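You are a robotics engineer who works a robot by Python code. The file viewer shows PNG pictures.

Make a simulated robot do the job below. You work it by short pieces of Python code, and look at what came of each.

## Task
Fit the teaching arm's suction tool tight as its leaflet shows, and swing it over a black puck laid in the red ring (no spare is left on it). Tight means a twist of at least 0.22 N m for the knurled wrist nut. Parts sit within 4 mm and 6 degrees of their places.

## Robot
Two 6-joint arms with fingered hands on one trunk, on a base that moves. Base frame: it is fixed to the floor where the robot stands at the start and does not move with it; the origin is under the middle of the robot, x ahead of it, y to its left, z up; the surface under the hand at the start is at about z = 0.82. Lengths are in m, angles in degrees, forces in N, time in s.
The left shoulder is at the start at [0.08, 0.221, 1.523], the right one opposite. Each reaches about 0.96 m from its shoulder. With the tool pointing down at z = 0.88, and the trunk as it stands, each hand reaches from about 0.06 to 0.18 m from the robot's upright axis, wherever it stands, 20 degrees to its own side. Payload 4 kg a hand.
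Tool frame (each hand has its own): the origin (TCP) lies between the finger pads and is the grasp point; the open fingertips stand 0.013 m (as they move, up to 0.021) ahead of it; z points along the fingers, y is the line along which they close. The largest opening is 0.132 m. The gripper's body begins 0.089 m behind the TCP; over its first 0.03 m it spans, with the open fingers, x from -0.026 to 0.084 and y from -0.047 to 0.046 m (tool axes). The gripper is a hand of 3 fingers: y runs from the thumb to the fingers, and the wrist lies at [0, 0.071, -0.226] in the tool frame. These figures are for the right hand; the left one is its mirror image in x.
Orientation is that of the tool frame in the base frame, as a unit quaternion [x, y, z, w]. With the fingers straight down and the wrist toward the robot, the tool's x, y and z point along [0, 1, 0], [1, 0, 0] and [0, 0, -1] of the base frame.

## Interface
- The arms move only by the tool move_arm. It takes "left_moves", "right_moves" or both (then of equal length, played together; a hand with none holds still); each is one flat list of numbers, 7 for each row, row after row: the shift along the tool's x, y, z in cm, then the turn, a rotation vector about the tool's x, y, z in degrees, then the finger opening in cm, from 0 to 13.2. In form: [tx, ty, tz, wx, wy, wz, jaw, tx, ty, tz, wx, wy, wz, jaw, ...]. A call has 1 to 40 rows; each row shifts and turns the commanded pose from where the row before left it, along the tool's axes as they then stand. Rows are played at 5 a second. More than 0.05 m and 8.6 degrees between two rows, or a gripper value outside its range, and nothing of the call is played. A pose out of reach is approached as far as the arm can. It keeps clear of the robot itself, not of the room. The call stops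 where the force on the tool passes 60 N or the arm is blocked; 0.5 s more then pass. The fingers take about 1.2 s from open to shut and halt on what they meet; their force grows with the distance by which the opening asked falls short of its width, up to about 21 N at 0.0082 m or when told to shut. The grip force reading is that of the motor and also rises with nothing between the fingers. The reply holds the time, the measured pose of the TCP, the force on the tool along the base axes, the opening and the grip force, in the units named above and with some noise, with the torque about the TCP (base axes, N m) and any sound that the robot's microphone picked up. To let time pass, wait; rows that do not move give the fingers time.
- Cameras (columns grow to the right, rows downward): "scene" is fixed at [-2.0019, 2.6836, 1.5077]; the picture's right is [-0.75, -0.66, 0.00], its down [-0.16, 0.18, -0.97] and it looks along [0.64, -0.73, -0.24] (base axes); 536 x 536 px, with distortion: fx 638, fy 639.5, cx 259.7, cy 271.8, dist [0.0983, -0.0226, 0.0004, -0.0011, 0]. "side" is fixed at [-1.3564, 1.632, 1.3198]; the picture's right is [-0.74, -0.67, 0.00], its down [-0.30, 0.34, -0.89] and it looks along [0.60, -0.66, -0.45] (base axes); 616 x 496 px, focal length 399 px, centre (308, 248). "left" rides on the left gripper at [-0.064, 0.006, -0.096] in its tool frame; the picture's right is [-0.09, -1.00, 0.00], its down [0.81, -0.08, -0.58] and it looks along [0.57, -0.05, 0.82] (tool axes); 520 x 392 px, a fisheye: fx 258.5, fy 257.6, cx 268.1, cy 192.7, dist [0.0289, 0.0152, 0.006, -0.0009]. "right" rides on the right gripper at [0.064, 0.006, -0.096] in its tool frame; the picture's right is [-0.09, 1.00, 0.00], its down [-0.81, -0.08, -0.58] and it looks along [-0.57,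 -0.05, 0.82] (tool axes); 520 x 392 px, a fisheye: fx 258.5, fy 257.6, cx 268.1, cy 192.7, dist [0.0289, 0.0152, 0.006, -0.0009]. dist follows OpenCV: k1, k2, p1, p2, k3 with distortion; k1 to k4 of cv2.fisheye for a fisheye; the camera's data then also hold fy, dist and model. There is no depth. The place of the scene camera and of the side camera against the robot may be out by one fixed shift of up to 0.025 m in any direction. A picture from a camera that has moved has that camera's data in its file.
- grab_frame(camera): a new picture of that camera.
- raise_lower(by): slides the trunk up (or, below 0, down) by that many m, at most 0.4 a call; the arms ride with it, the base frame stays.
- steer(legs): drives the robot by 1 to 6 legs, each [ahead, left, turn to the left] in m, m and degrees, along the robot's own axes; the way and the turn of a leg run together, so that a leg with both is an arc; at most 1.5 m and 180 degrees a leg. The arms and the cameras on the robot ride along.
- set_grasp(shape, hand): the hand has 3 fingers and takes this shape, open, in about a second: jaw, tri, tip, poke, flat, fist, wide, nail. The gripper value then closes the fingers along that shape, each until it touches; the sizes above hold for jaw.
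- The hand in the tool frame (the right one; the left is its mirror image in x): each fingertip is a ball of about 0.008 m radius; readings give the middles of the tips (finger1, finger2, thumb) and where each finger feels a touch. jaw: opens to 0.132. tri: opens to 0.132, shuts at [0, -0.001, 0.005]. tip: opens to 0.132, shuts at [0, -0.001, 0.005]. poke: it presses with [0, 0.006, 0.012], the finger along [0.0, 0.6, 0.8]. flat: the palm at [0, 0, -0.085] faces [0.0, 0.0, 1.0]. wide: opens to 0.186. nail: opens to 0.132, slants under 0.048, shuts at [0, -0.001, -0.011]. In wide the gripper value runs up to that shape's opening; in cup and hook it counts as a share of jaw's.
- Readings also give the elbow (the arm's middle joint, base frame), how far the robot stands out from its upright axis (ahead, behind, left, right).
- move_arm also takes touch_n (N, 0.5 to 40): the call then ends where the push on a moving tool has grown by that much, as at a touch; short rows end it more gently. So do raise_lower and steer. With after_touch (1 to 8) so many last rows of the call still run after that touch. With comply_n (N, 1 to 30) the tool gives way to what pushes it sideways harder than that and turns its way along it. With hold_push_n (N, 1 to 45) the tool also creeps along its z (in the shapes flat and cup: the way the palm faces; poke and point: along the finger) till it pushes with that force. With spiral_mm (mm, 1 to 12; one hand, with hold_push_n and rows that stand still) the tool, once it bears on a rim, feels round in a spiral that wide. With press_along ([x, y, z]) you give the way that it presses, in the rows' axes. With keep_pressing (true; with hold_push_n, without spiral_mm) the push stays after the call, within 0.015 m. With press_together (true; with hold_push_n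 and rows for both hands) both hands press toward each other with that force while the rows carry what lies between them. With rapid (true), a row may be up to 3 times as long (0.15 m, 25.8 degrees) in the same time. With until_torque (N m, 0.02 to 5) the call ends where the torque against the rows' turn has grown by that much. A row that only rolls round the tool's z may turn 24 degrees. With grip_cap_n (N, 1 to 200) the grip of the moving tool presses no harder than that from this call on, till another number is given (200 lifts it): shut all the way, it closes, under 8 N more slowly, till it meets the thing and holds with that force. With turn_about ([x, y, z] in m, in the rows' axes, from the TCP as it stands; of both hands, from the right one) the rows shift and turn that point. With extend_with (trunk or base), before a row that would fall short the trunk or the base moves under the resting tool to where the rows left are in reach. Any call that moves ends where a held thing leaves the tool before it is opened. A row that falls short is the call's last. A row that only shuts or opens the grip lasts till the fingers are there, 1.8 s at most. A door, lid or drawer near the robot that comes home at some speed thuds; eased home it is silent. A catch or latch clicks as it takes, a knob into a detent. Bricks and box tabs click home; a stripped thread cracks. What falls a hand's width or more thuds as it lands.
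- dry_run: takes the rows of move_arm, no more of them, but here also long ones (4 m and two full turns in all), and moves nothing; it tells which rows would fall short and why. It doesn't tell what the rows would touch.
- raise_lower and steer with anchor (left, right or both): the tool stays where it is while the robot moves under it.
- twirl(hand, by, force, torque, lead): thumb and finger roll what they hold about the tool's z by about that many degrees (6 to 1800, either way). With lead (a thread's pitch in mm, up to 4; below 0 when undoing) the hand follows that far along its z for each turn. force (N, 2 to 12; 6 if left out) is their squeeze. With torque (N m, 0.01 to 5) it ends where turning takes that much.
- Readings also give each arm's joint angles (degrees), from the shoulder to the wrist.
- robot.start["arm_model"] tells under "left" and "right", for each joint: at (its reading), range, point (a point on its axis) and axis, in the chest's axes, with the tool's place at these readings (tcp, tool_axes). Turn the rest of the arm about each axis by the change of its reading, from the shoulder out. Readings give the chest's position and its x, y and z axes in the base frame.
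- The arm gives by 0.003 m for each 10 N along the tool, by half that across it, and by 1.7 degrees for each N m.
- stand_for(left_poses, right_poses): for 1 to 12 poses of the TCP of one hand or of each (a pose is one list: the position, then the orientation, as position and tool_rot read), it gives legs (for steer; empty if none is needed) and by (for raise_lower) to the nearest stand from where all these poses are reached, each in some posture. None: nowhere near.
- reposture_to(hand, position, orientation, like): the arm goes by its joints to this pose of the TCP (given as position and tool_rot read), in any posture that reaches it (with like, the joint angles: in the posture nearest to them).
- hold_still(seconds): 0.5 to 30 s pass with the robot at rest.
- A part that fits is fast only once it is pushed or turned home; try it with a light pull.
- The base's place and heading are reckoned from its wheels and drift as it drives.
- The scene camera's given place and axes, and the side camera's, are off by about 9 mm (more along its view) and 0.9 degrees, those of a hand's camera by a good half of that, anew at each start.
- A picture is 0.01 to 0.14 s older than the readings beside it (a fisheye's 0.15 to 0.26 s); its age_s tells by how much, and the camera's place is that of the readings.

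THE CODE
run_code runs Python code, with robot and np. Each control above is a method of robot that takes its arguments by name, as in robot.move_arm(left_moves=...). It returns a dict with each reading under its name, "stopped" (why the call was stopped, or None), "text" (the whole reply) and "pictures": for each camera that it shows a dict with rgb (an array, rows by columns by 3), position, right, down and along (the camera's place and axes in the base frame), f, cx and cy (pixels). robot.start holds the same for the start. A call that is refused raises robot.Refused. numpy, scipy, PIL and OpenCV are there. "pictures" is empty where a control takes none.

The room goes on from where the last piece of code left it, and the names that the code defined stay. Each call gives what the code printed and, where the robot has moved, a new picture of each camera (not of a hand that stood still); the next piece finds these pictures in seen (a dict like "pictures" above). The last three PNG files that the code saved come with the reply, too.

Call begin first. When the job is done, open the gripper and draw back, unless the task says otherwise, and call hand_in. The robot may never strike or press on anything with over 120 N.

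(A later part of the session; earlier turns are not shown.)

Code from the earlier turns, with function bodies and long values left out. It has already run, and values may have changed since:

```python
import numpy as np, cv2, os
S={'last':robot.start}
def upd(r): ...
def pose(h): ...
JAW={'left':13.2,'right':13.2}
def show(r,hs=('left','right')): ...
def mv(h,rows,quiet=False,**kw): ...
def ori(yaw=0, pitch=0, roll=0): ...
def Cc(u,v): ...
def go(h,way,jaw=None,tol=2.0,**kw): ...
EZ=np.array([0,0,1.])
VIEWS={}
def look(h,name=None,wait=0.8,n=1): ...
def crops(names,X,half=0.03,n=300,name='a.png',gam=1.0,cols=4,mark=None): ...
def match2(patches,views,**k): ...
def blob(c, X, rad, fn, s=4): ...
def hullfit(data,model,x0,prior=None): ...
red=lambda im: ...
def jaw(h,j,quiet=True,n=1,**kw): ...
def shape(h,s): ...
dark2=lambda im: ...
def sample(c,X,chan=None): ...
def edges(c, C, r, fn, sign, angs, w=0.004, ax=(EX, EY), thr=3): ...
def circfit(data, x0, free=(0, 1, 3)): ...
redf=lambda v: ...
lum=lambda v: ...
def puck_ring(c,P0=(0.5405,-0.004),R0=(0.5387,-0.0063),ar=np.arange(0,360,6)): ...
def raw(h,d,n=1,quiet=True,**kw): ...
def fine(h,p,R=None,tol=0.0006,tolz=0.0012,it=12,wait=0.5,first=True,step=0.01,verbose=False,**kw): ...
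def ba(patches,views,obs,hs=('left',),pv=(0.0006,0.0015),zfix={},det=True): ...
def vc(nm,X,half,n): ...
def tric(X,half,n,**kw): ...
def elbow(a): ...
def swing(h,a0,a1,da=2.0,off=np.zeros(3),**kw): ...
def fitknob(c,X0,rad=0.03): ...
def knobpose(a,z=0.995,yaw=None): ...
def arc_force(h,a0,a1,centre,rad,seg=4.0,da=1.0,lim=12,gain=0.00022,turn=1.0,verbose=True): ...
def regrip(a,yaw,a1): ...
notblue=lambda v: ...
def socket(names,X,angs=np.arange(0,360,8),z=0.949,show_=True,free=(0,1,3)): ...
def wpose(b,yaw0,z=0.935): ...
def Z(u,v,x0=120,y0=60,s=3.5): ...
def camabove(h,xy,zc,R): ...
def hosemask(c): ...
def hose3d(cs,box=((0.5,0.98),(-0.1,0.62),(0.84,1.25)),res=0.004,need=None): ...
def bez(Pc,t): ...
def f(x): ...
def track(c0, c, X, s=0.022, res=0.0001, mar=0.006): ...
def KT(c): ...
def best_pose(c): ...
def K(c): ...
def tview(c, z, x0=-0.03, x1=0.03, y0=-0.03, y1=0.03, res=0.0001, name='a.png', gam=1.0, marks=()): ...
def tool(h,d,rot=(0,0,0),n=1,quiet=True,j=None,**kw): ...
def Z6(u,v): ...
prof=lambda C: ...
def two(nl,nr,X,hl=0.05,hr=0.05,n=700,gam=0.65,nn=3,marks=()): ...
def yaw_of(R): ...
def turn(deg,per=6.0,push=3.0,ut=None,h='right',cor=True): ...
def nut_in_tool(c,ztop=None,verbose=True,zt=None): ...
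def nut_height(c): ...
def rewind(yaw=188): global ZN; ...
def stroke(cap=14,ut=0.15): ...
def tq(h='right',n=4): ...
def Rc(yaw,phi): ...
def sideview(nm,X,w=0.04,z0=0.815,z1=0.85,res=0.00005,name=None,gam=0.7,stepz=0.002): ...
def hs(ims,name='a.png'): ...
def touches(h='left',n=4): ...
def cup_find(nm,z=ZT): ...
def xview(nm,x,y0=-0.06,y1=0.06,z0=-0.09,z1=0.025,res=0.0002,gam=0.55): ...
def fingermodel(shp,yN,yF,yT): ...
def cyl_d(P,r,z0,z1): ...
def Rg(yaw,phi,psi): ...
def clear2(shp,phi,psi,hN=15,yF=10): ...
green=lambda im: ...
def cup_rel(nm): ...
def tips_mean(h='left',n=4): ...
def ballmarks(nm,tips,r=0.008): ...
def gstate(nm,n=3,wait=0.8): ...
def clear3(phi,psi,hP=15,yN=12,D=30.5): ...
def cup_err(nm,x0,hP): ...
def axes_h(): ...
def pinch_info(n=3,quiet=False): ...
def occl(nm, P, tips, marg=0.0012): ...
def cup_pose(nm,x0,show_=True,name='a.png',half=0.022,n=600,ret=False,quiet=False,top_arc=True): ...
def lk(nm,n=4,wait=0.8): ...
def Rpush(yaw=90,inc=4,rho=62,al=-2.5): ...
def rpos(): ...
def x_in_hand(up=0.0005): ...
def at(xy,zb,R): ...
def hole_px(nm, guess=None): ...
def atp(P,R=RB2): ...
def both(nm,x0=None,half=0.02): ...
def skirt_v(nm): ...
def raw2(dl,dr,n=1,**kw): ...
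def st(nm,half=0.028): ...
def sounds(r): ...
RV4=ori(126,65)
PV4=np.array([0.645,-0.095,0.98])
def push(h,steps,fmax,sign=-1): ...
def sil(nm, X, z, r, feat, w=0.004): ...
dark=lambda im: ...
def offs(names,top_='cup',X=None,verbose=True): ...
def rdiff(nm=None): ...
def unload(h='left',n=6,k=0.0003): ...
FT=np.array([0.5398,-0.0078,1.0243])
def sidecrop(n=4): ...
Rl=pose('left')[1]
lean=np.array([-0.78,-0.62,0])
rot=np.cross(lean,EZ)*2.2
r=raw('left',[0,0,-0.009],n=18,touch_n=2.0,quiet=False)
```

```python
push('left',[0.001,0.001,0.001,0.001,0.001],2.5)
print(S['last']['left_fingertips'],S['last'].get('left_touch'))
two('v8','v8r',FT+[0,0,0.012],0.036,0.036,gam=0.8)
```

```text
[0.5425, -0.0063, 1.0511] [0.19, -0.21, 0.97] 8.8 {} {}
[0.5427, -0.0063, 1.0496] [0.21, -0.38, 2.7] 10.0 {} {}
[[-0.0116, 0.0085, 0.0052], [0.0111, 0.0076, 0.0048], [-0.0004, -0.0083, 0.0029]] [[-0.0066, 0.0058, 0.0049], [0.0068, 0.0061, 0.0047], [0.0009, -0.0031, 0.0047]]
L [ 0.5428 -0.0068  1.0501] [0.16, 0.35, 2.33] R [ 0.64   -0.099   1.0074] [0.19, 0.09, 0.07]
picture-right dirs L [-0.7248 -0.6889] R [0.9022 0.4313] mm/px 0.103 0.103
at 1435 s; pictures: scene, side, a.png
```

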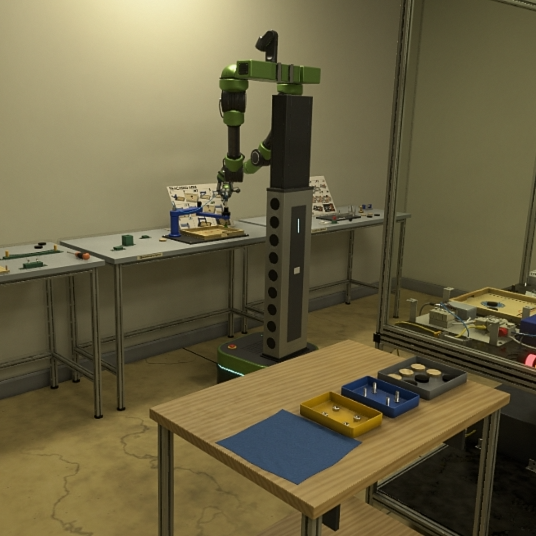

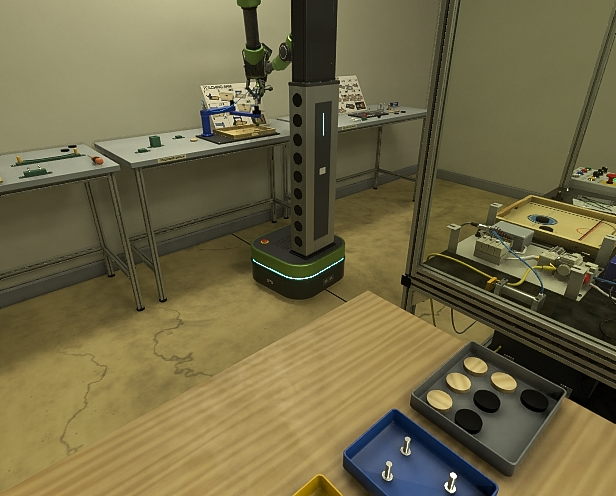

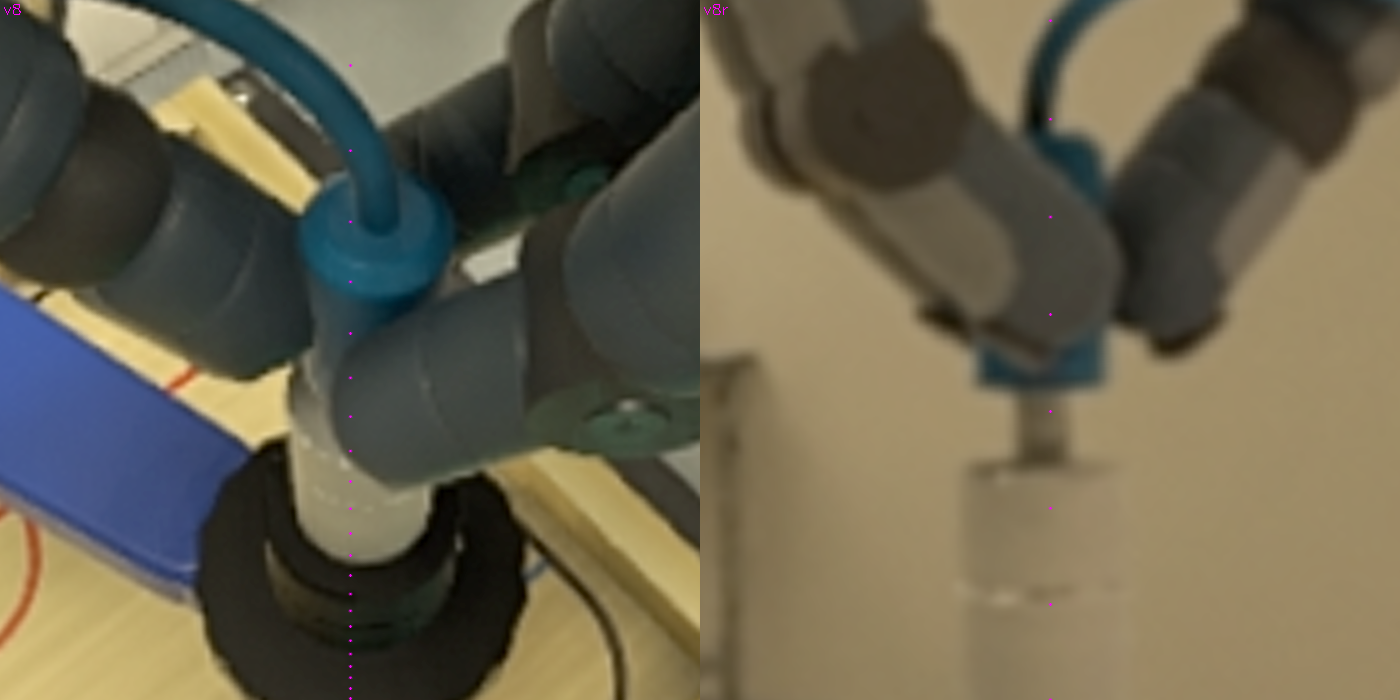

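```python
r=raw('left',[0,0,0.0012],n=1,grip_cap_n=6); r=upd(robot.hold_still(seconds=0.5)); print(r['left_mean force'],r['left_grip_force'],r['left_fingertips'])
go('right',[(np.array([0.55,-0.16,1.01]),ori(105,65)),(np.array([0.44,-0.125,0.995]),ori(80,65))],step=0.03,quiet=True); jaw('right',13.2,n=3)
two('v9','v9r',FT+[0,0,0.008],0.03,0.03,gam=0.9)
```

```text
[0.18, -0.14, 0.51] 6.0 [[-0.0116, 0.0085, 0.0052], [0.0123, 0.0082, 0.0061], [0.0003, -0.0088, 0.0042]]
L [ 0.5433 -0.0065  1.0506] [0.51, 0.08, 0.87] R [ 0.4399 -0.1252  0.9956] [0.18, 0.34, 0.15]
picture-right dirs L [-0.7317 -0.6816] R [ 0.7231 -0.6907] mm/px 0.086 0.086
at 1441 s; pictures: scene, right, side, a.png
```

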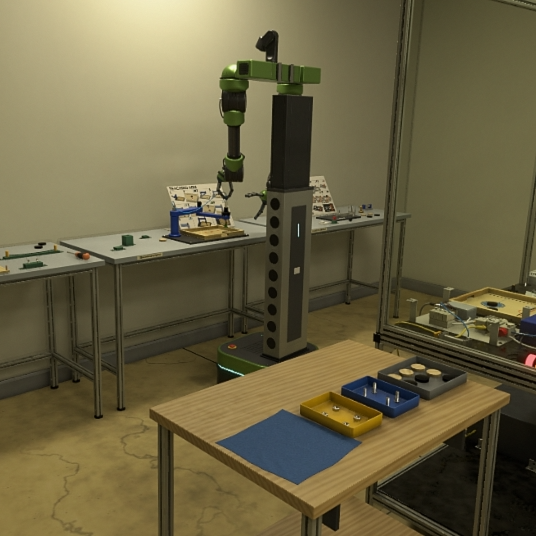

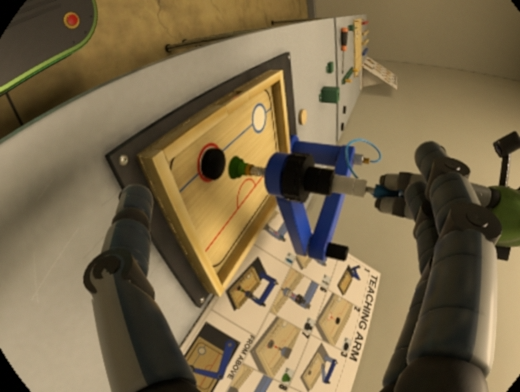

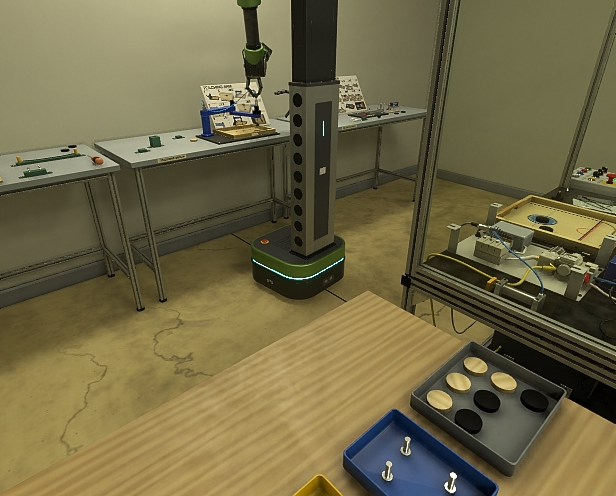

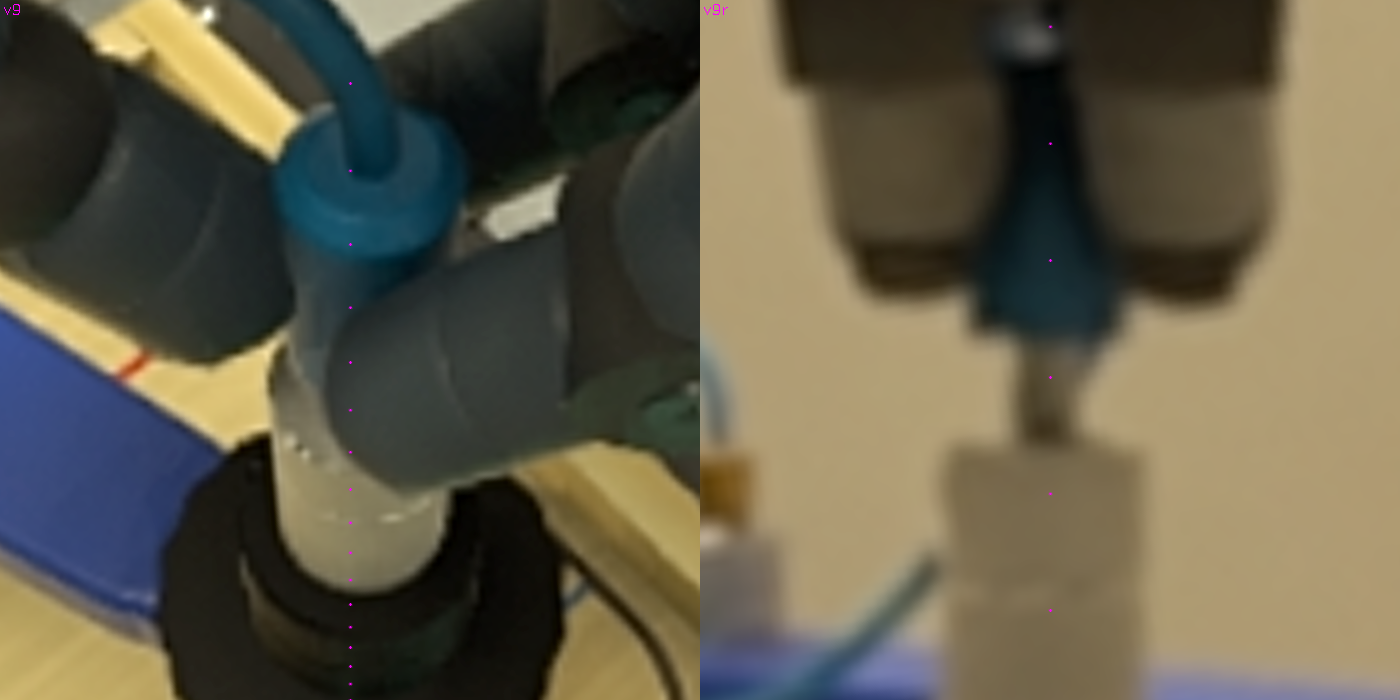

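```python
from PIL import Image
r=upd(robot.hold_still(seconds=0.5)); show(r); print(r['left_mean force'], r['left_fingertips'])
c=look('right','p_a',n=3,wait=0); cl=look('left','p_al',n=3,wait=0)
Image.fromarray(cv2.resize(c['rgb'],None,fx=2,fy=2,interpolation=cv2.INTER_CUBIC)).save('r.png')
Image.fromarray(cv2.resize(cl['rgb'],None,fx=2,fy=2,interpolation=cv2.INTER_CUBIC)).save('l.png')
```

```text
t=1442.0 stopped=None
 left p=[0.5434, -0.0061, 1.0509] q=[0.913, -0.408, -0.008, 0.018] F=[0.5, 0.5, 0.9] T=[-0.01, -0.03, 0.0] open=0.0014 grip=4.8 J=[-49.6, 12.6, 0.0, 93.1, -39.0, -103.2, -98.9]
 right p=[0.4396, -0.1245, 0.9952] q=[0.071, 0.842, 0.533, 0.045] F=[0.6, -0.8, -0.8] T=[-0.02, -0.01, -0.02] open=0.1304 grip=0.0 J=[36.5, -17.6, 0.0, 104.5, 22.2, -97.9, -115.8]
 extra: {'left_mean force': [0.73, 0.53, 0.51], 'left_touch': [[-0.0067, 0.0072, 0.0049], [0.0057, 0.0066, 0.0049], [-0.0003, -0.0032, 0.0037]], 'right_mean force': [0.73, 0.08, 0.35]}
[0.73, 0.53, 0.51] [[-0.0107, 0.0092, 0.0057], [0.0121, 0.0079, 0.0045], [-0.0001, -0.0087, 0.0043]]
at 1442 s; pictures: scene, side, r.png, l.png
```

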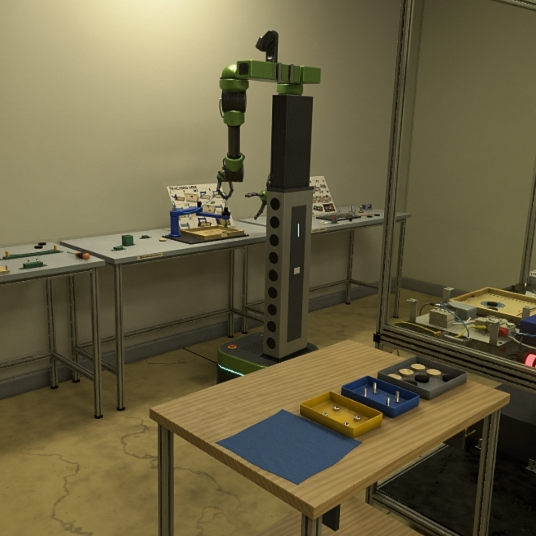

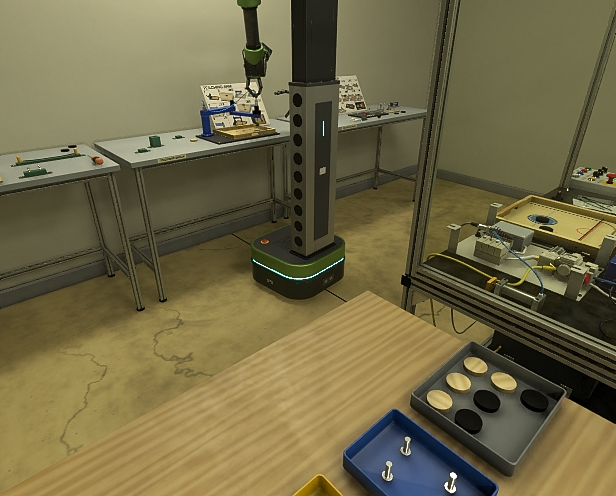

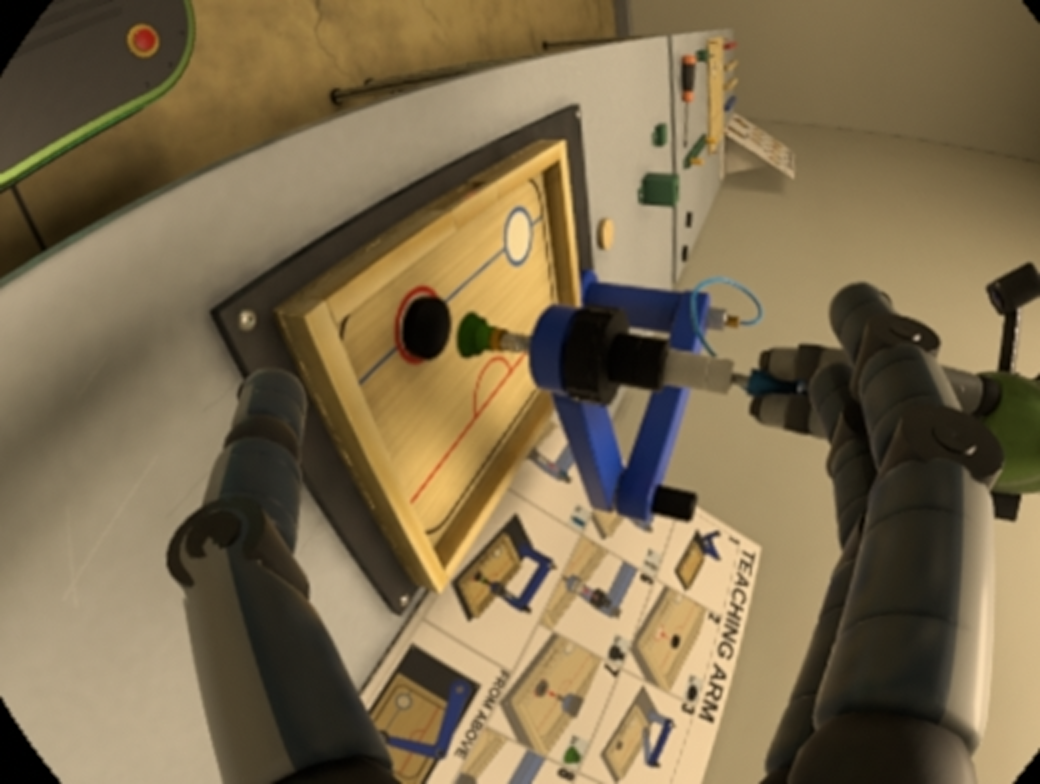

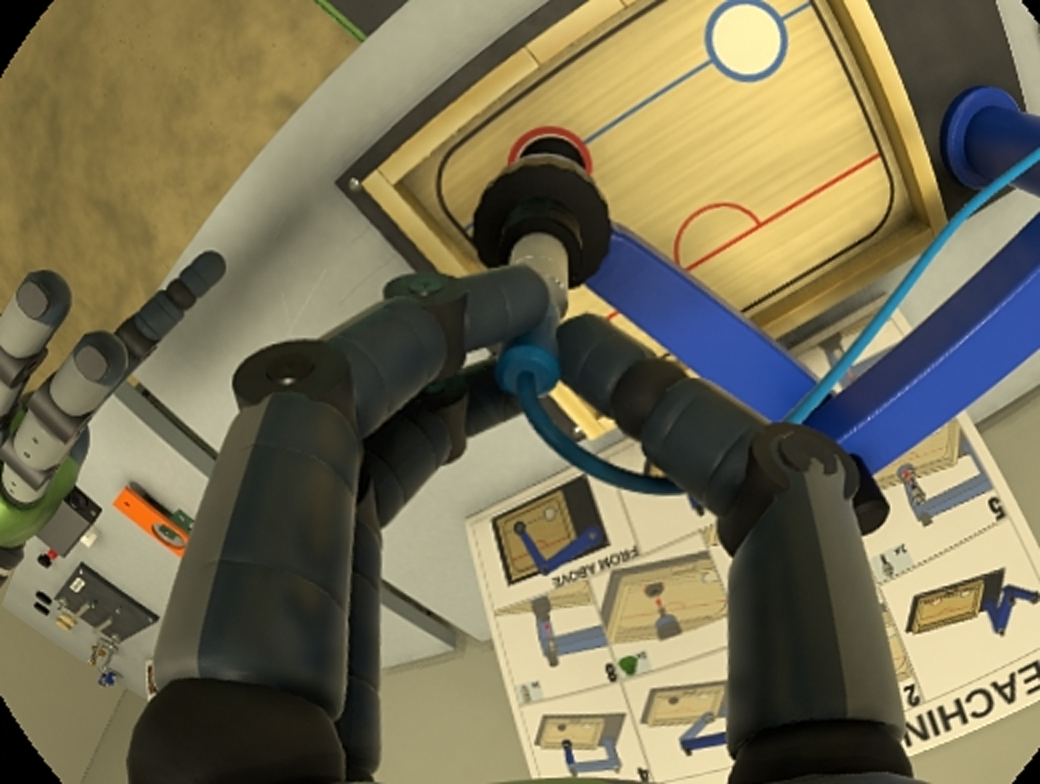

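```python
a=sideview('p_a',np.array([0.5395,-0.008]),w=0.05,z0=1.005,z1=1.075,res=0.0001,stepz=0.005,gam=0.6)
b=tview(VIEWS['p_al'],0.0,-0.03,0.03,-0.03,0.03,res=0.06/700,name=None,gam=0.6)
print(a.shape,b.shape)
hh=min(a.shape[0],b.shape[0])
Image.fromarray(np.hstack([a[:hh],b[:hh]])).save('a.png')
```

```text
(700, 500, 3) (700, 700, 3)
at 1442 s; pictures: a.png
```

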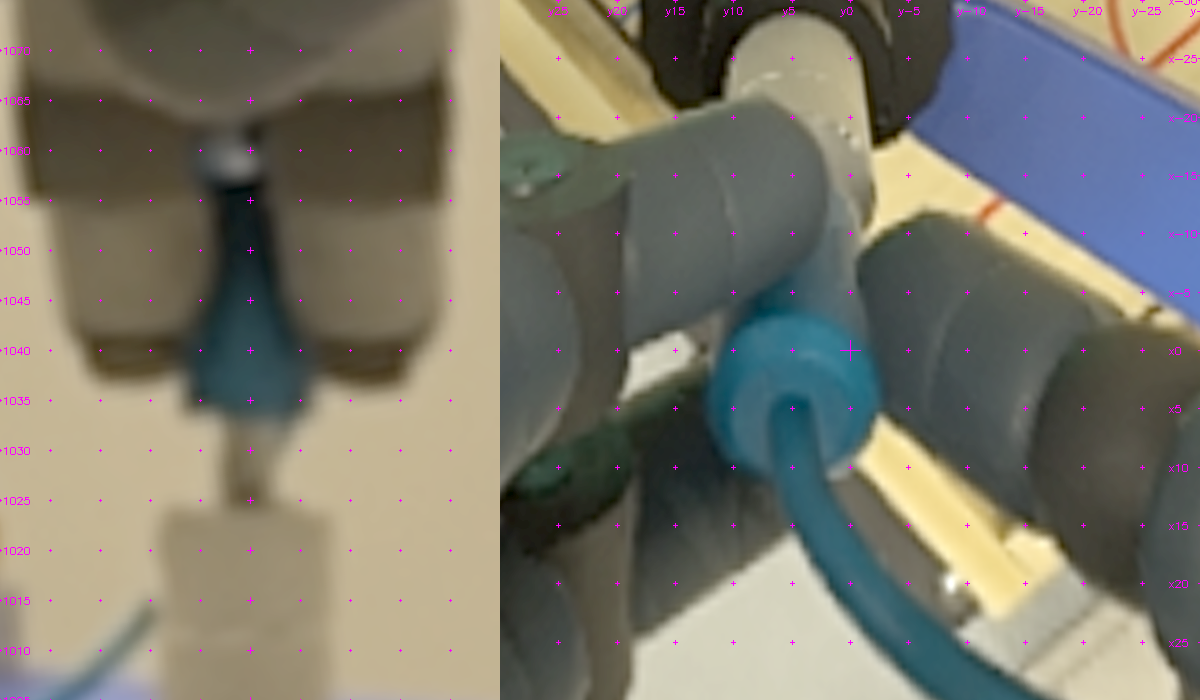

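```python
push('left',[0.001,0.001,0.0008,0.0008,0.0008,0.0008],5.5)
gstate('p_bl',wait=0); look('right','p_b',n=3,wait=0)
def pv(nr,nl):
    a=sideview(nr,np.array([0.5395,-0.008]),w=0.05,z0=1.005,z1=1.075,res=0.0001,stepz=0.005,gam=0.6)
    b=tview(VIEWS[nl],0.0,-0.03,0.03,-0.03,0.03,res=0.06/700,name=None,gam=0.6)
    Image.fromarray(np.hstack([a[:700],b[:700]])).save('a.png')
pv('p_b','p_bl')
```

```text
[0.5428, -0.0061, 1.0509] [1.02, -0.39, 1.95] 5.6 {} {}
[0.5431, -0.0063, 1.0507] [0.0, 0.11, 3.45] 6.4 {} {}
[0.5431, -0.0062, 1.0506] [0.01, 0.02, 3.96] 6.4 {} {}
[0.5428, -0.0059, 1.0483] [0.59, -0.26, 3.6] 6.4 {} {}
[0.5431, -0.0056, 1.0481] [0.05, -0.4, 4.32] 5.9 {} {}
[0.5427, -0.0065, 1.0473] [0.37, 0.4, 6.54] 6.0 {} {}
p_bl open 0.0005 grip 6.0 F [0.37, 0.4, 6.54] 
 tips [[-12.2, 8.2, 4.9], [12.1, 7.9, 4.5], [-0.1, -8.7, 4.3]] 
 touch [[-6.4, 5.8, 5.6], [5.8, 5.5, 5.4], [0.1, -3.4, 3.8]]
at 1448 s; pictures: scene, left, side, a.png
```

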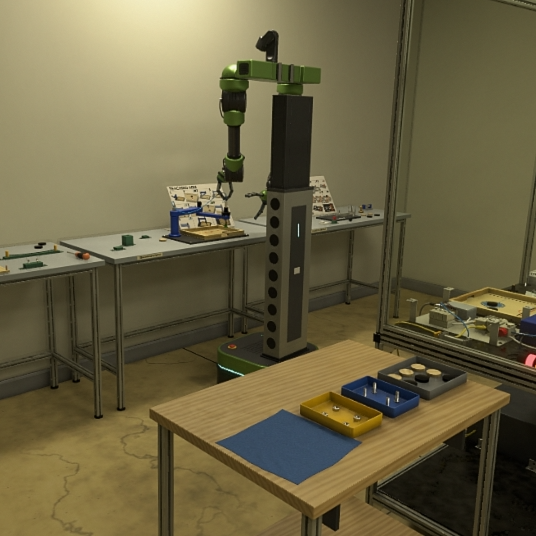

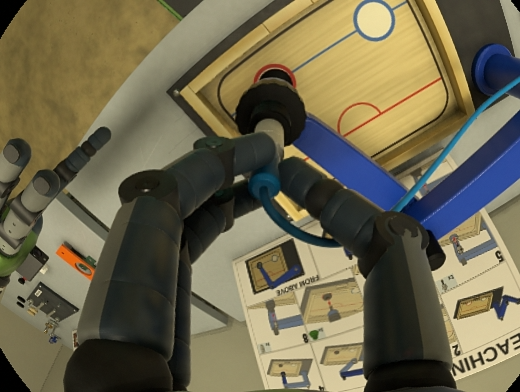

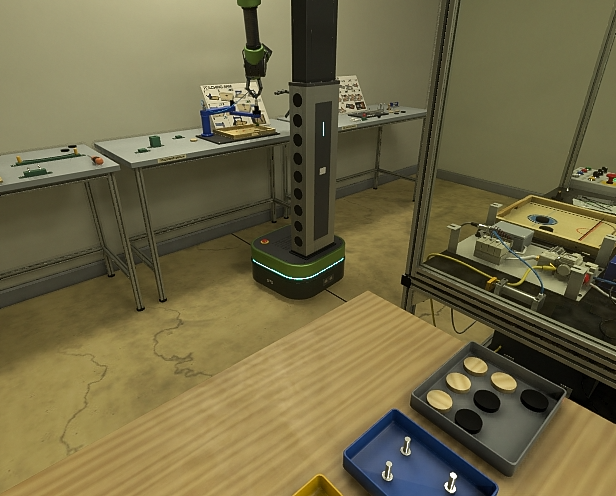

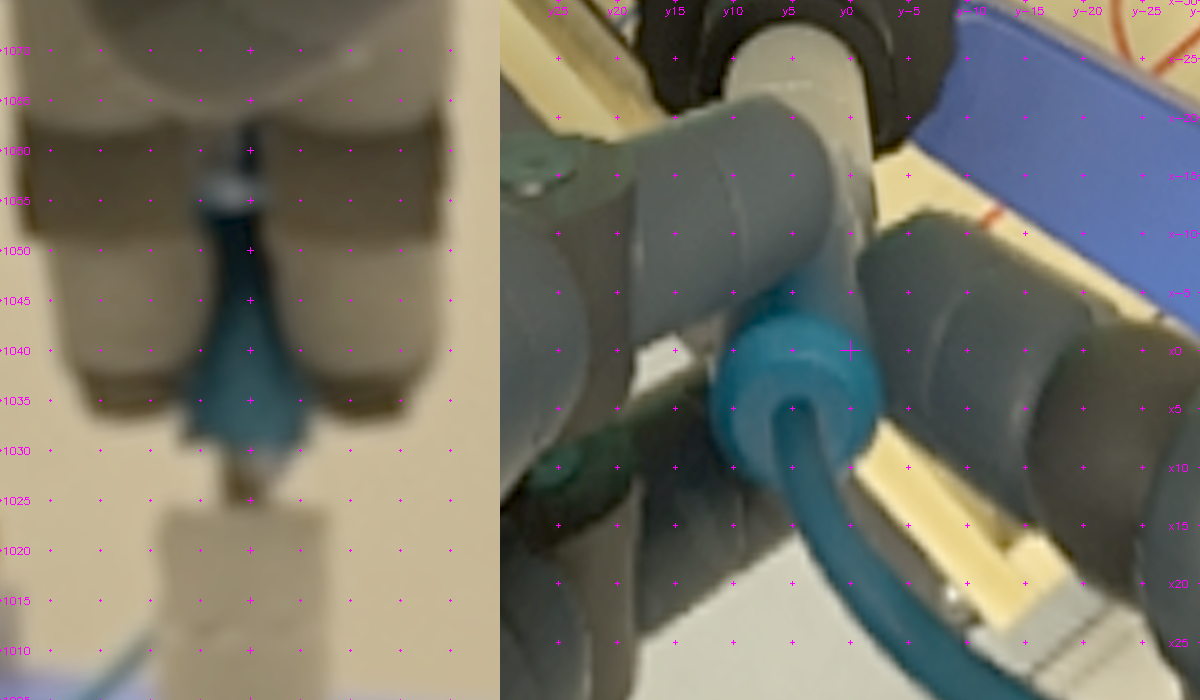

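```python
push('left',[0.0008,0.0008,0.0008,0.0008,0.0008],9.0)
gstate('p_cl',wait=0); look('right','p_c',n=3,wait=0)
pv('p_c','p_cl')
```

```text
[0.5435, -0.0059, 1.0463] [0.46, 0.16, 7.23] 6.0 {} {}
[0.5434, -0.0064, 1.0463] [0.39, 0.57, 7.04] 5.9 {} {}
[0.5434, -0.0065, 1.0463] [0.0, 0.93, 7.02] 5.6 {} {}
[0.5424, -0.0068, 1.047] [0.21, 0.32, 9.49] 6.2 {} {}
p_cl open 0.0007 grip 6.2 F [0.21, 0.32, 9.49] 
 tips [[-12.2, 8.2, 4.9], [12.1, 7.9, 4.5], [-0.1, -8.7, 4.3]] 
 touch [[-6.8, 6.3, 6.2], [6.1, 5.3, 5.5], [-0.7, -2.7, 4.0]]
at 1453 s; pictures: scene, side, a.png
```

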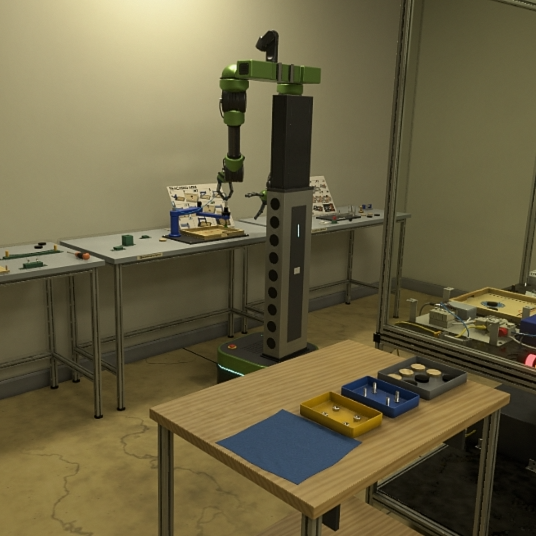

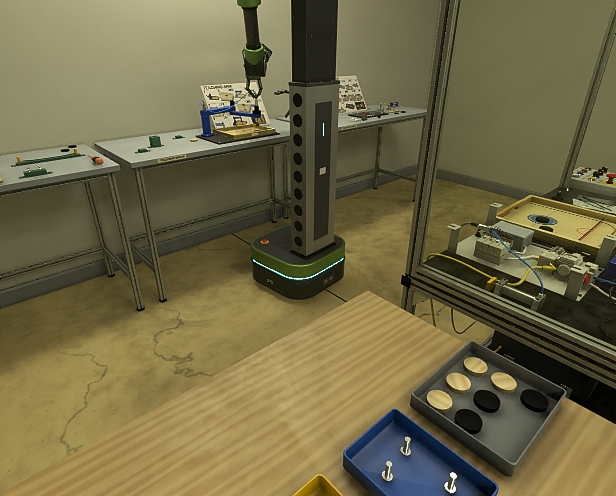

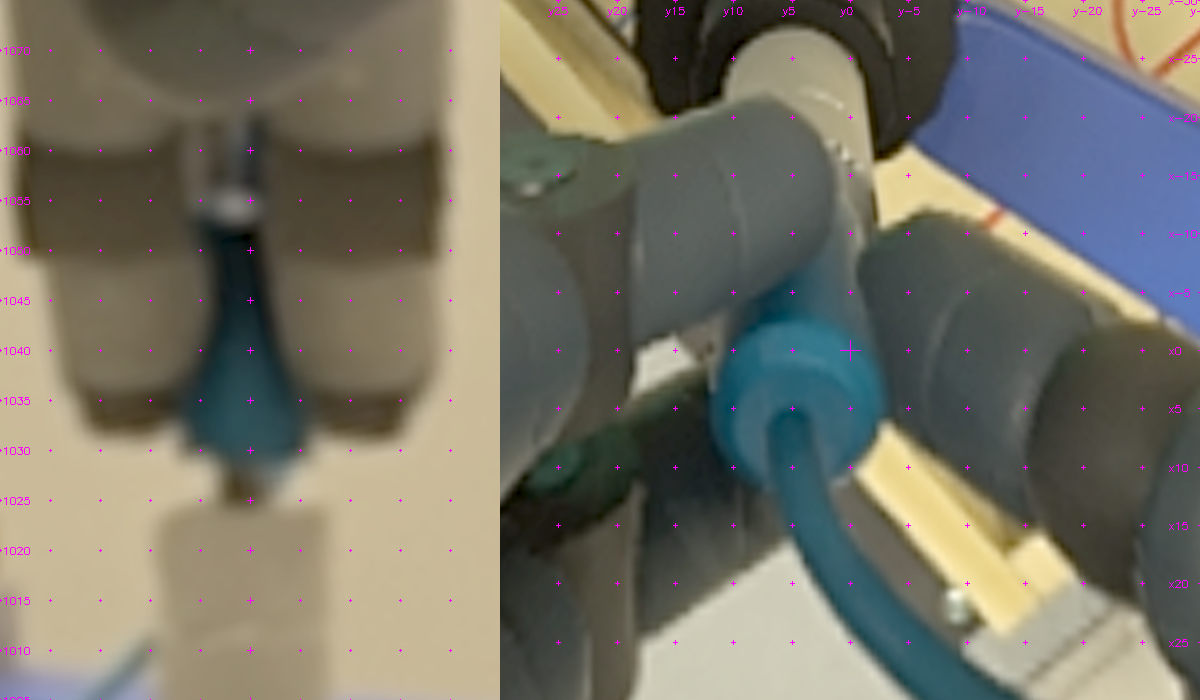

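```python
push('left',[0.0012,0.0012,0.0012,0.0012],13.0)
gstate('p_dl',wait=0,n=2); look('right','p_d',n=2,wait=0)
pv('p_d','p_dl')
```

```text
[0.5434, -0.0054, 1.0453] [-0.23, 0.34, 9.7] 5.8 {} {}
[0.5429, -0.006, 1.0425] [-1.78, 0.51, 7.84] 6.0 {} {}
[0.5434, -0.0059, 1.0402] [-0.71, 1.21, 8.37] 5.9 {'heard': 'snap'} {}
[0.543, -0.0059, 1.0398] [0.4, 1.19, 10.42] 6.6 {} {}
p_dl open 0.0013 grip 6.6 F [0.4, 1.19, 10.42] 
 tips [[-12.2, 8.2, 4.9], [12.1, 7.9, 4.5], [-0.1, -8.7, 4.3]] 
 touch [[-6.8, 5.9, 5.2], [4.8, 5.8, 4.5], [0.0, -2.6, 4.4]]
at 1457 s; pictures: scene, left, side, a.png
```

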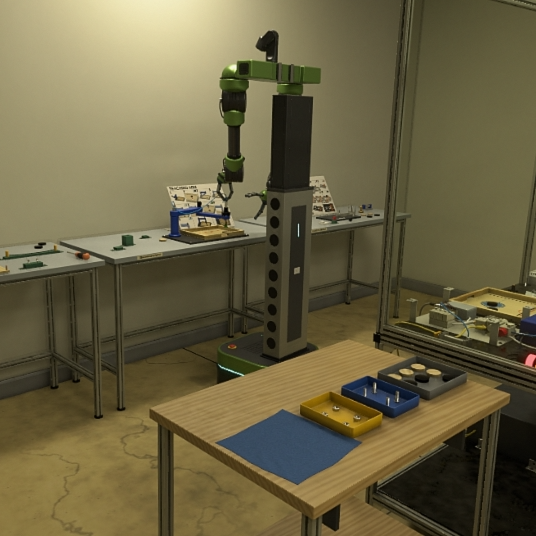

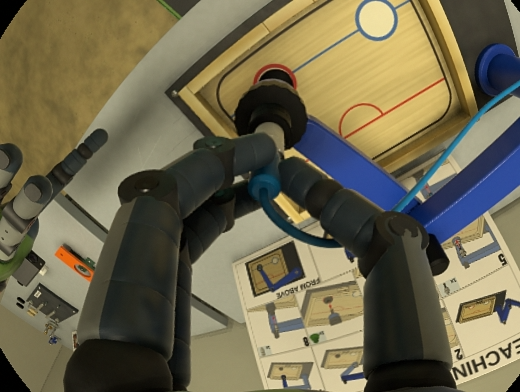

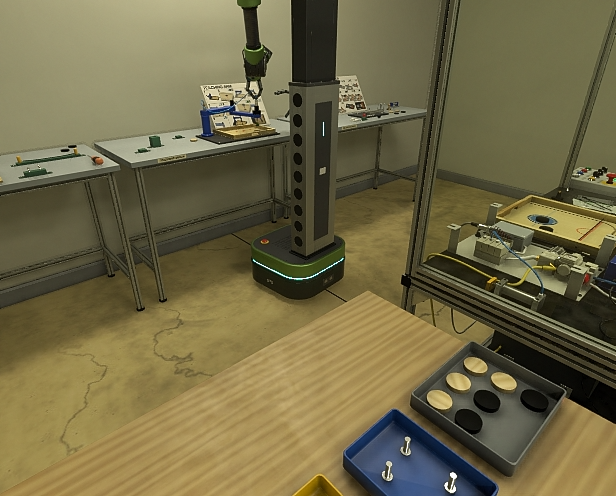

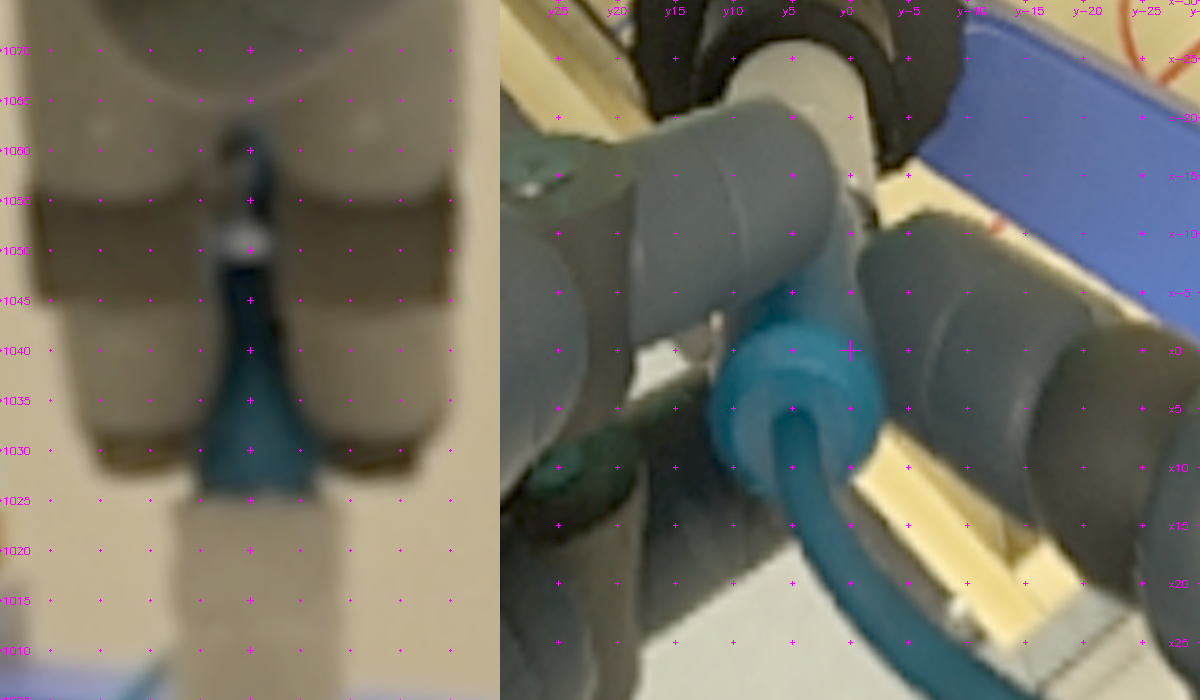

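```python
push('left',[0.0015,0.001,0.0008,0.0008,0.0006,0.0006,0.0006],2.8,sign=+1)
gstate('p_el',wait=0,n=2); look('right','p_e',n=2,wait=0)
pv('p_e','p_el')
```

```text
[0.5422, -0.0052, 1.0414] [0.91, -1.1, 6.87] 5.8 {} {}
[0.5422, -0.005, 1.0416] [0.25, -0.71, 5.35] 6.2 {} {}
[0.542, -0.0049, 1.0419] [0.53, -0.93, 2.47] 6.3 {} {}
[0.5418, -0.0047, 1.0406] [0.81, -1.16, 0.3] 5.7 {} {}
[0.5413, -0.0048, 1.0408] [2.15, -0.43, -0.42] 6.0 {} {}
[0.5421, -0.0045, 1.0421] [0.57, 0.6, -0.94] 6.0 {} {}
[0.5417, -0.0045, 1.0425] [1.58, 0.57, -3.39] 5.6 {} {}
p_el open 0.0 grip 5.6 F [1.58, 0.57, -3.39] 
 tips [[-12.2, 8.2, 4.9], [12.1, 7.9, 4.5], [-0.1, -8.7, 4.3]] 
 touch [[-6.8, 5.3, 4.7], [5.7, 6.0, 4.9], [-0.8, -3.3, 3.6]]
at 1465 s; pictures: scene, side, a.png
```

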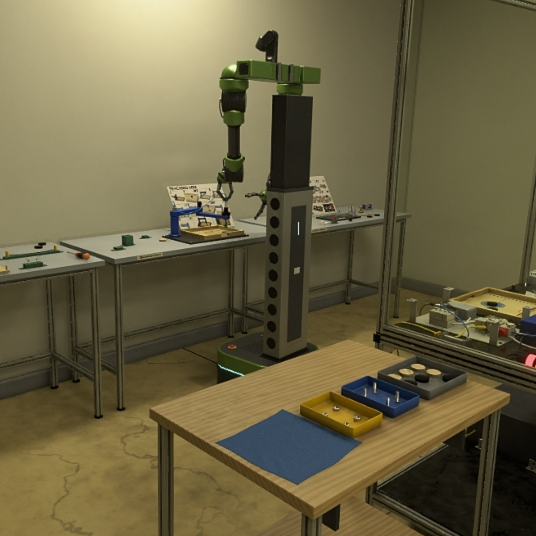

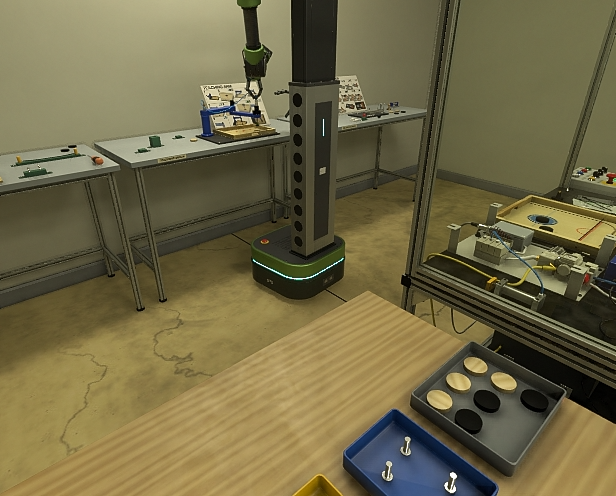

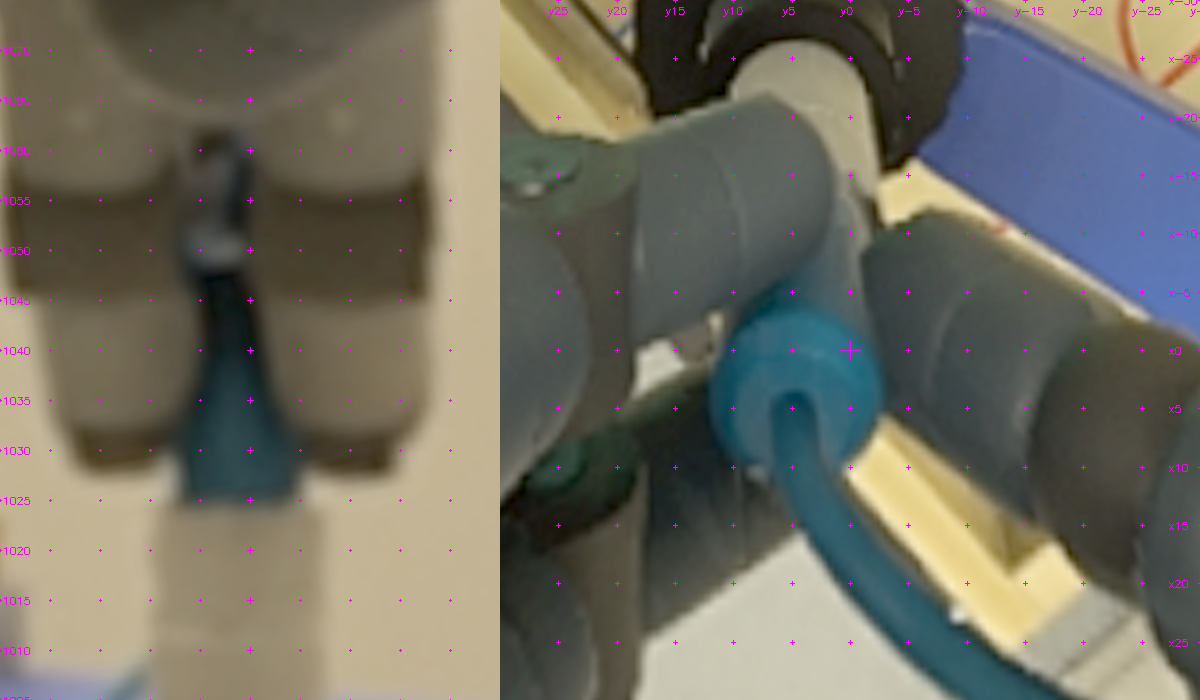

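```python
push('left',[0.0012,0.0008,0.0008,0.0008],3.0)
push('left',[0.0006],0.0,sign=+1)
unload()
print(rdiff('fin_a'))
Image.fromarray(cv2.resize(VIEWS['fin_a']['rgb'],None,fx=2,fy=2,interpolation=cv2.INTER_CUBIC)).save('r.png')
```

```text
[0.5421, -0.0046, 1.042] [-0.33, 0.51, 0.57] 5.9 {} {}
[0.5417, -0.0046, 1.0417] [1.48, 0.7, 2.82] 6.2 {} {}
[0.5421, -0.0046, 1.0416] [0.13, 1.03, 3.89] 5.6 {} {}
[0.542, -0.0048, 1.0418] [0.12, 1.38, 2.07] 6.1 {} {}
unloaded [-0.43  0.47  1.89] [ 0.5421 -0.0045  1.0418]
0.06666666666666626
at 1472 s; pictures: scene, side, r.png
```

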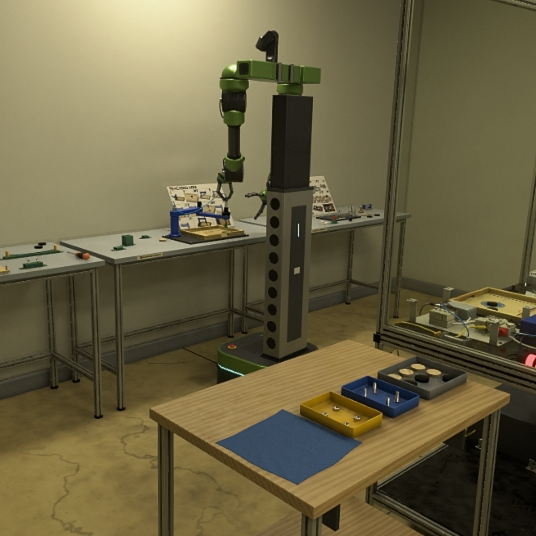

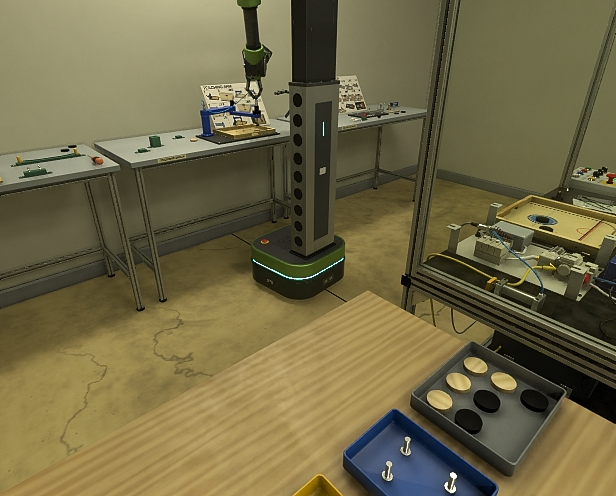

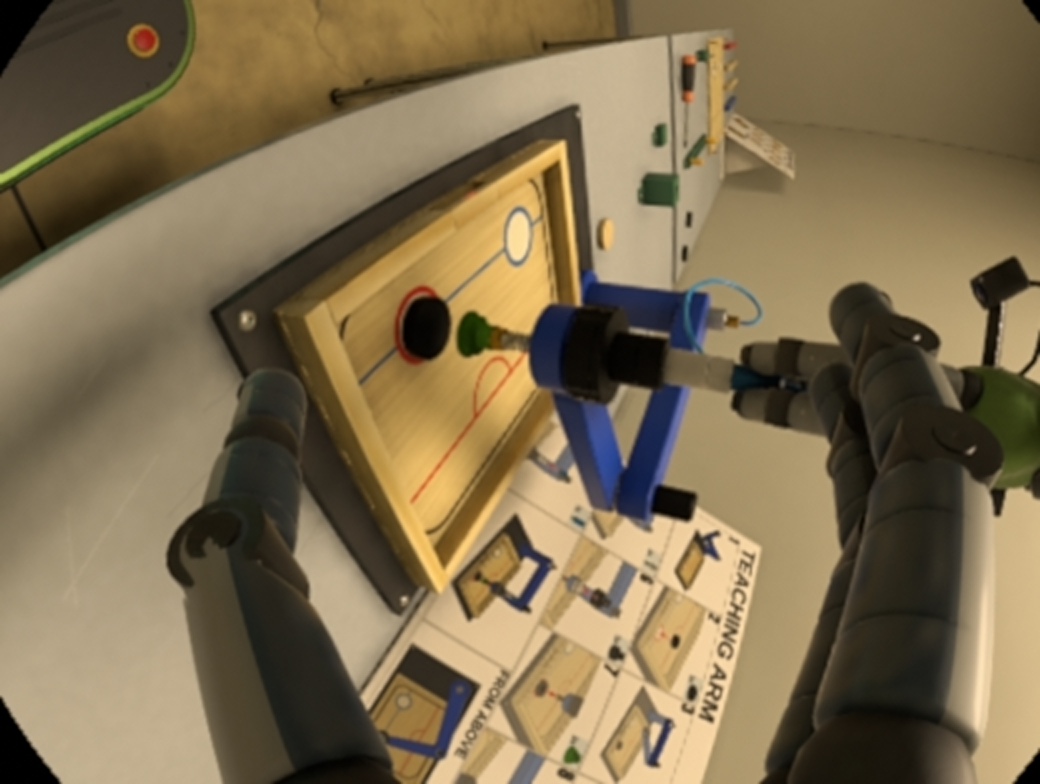

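```python
r=jaw('left',0,n=2,grip_cap_n=2); r=upd(robot.hold_still(seconds=0.5)); print(r['left_mean force'],r['left_grip_force'],r['left_opening'])
r=jaw('left',1.8,n=2); r=upd(robot.hold_still(seconds=0.5)); print(r['left_mean force'],r['left_grip_force'],r['left_opening'],sounds(r))
r=jaw('left',4.0,n=2); r=upd(robot.hold_still(seconds=0.5)); print(r['left_mean force'],r['left_grip_force'],r['left_opening'],sounds(r))
gstate('p_fl',wait=0,n=2); look('right','p_f',n=2,wait=0)
pv('p_f','p_fl')
Image.fromarray(cv2.resize(VIEWS['p_fl']['rgb'],None,fx=2,fy=2,interpolation=cv2.INTER_CUBIC)).save('l.png')
```

```text
[-0.58, 0.13, 1.68] 1.5 0.0006
[-0.16, -0.04, -0.39] 0.1 0.0181 {}
[-0.07, 0.32, -0.23] 0.1 0.0397 {}
p_fl open 0.0397 grip 0.1 F [-0.07, 0.32, -0.23] 
 tips [[-11.6, 27.5, 5.2], [12.1, 28.4, 5.0], [0.0, -29.3, 3.9]] 
 touch [[nan, nan, nan], [nan, nan, nan], [nan, nan, nan]]
at 1477 s; pictures: scene, left, side, a.png, l.png
```

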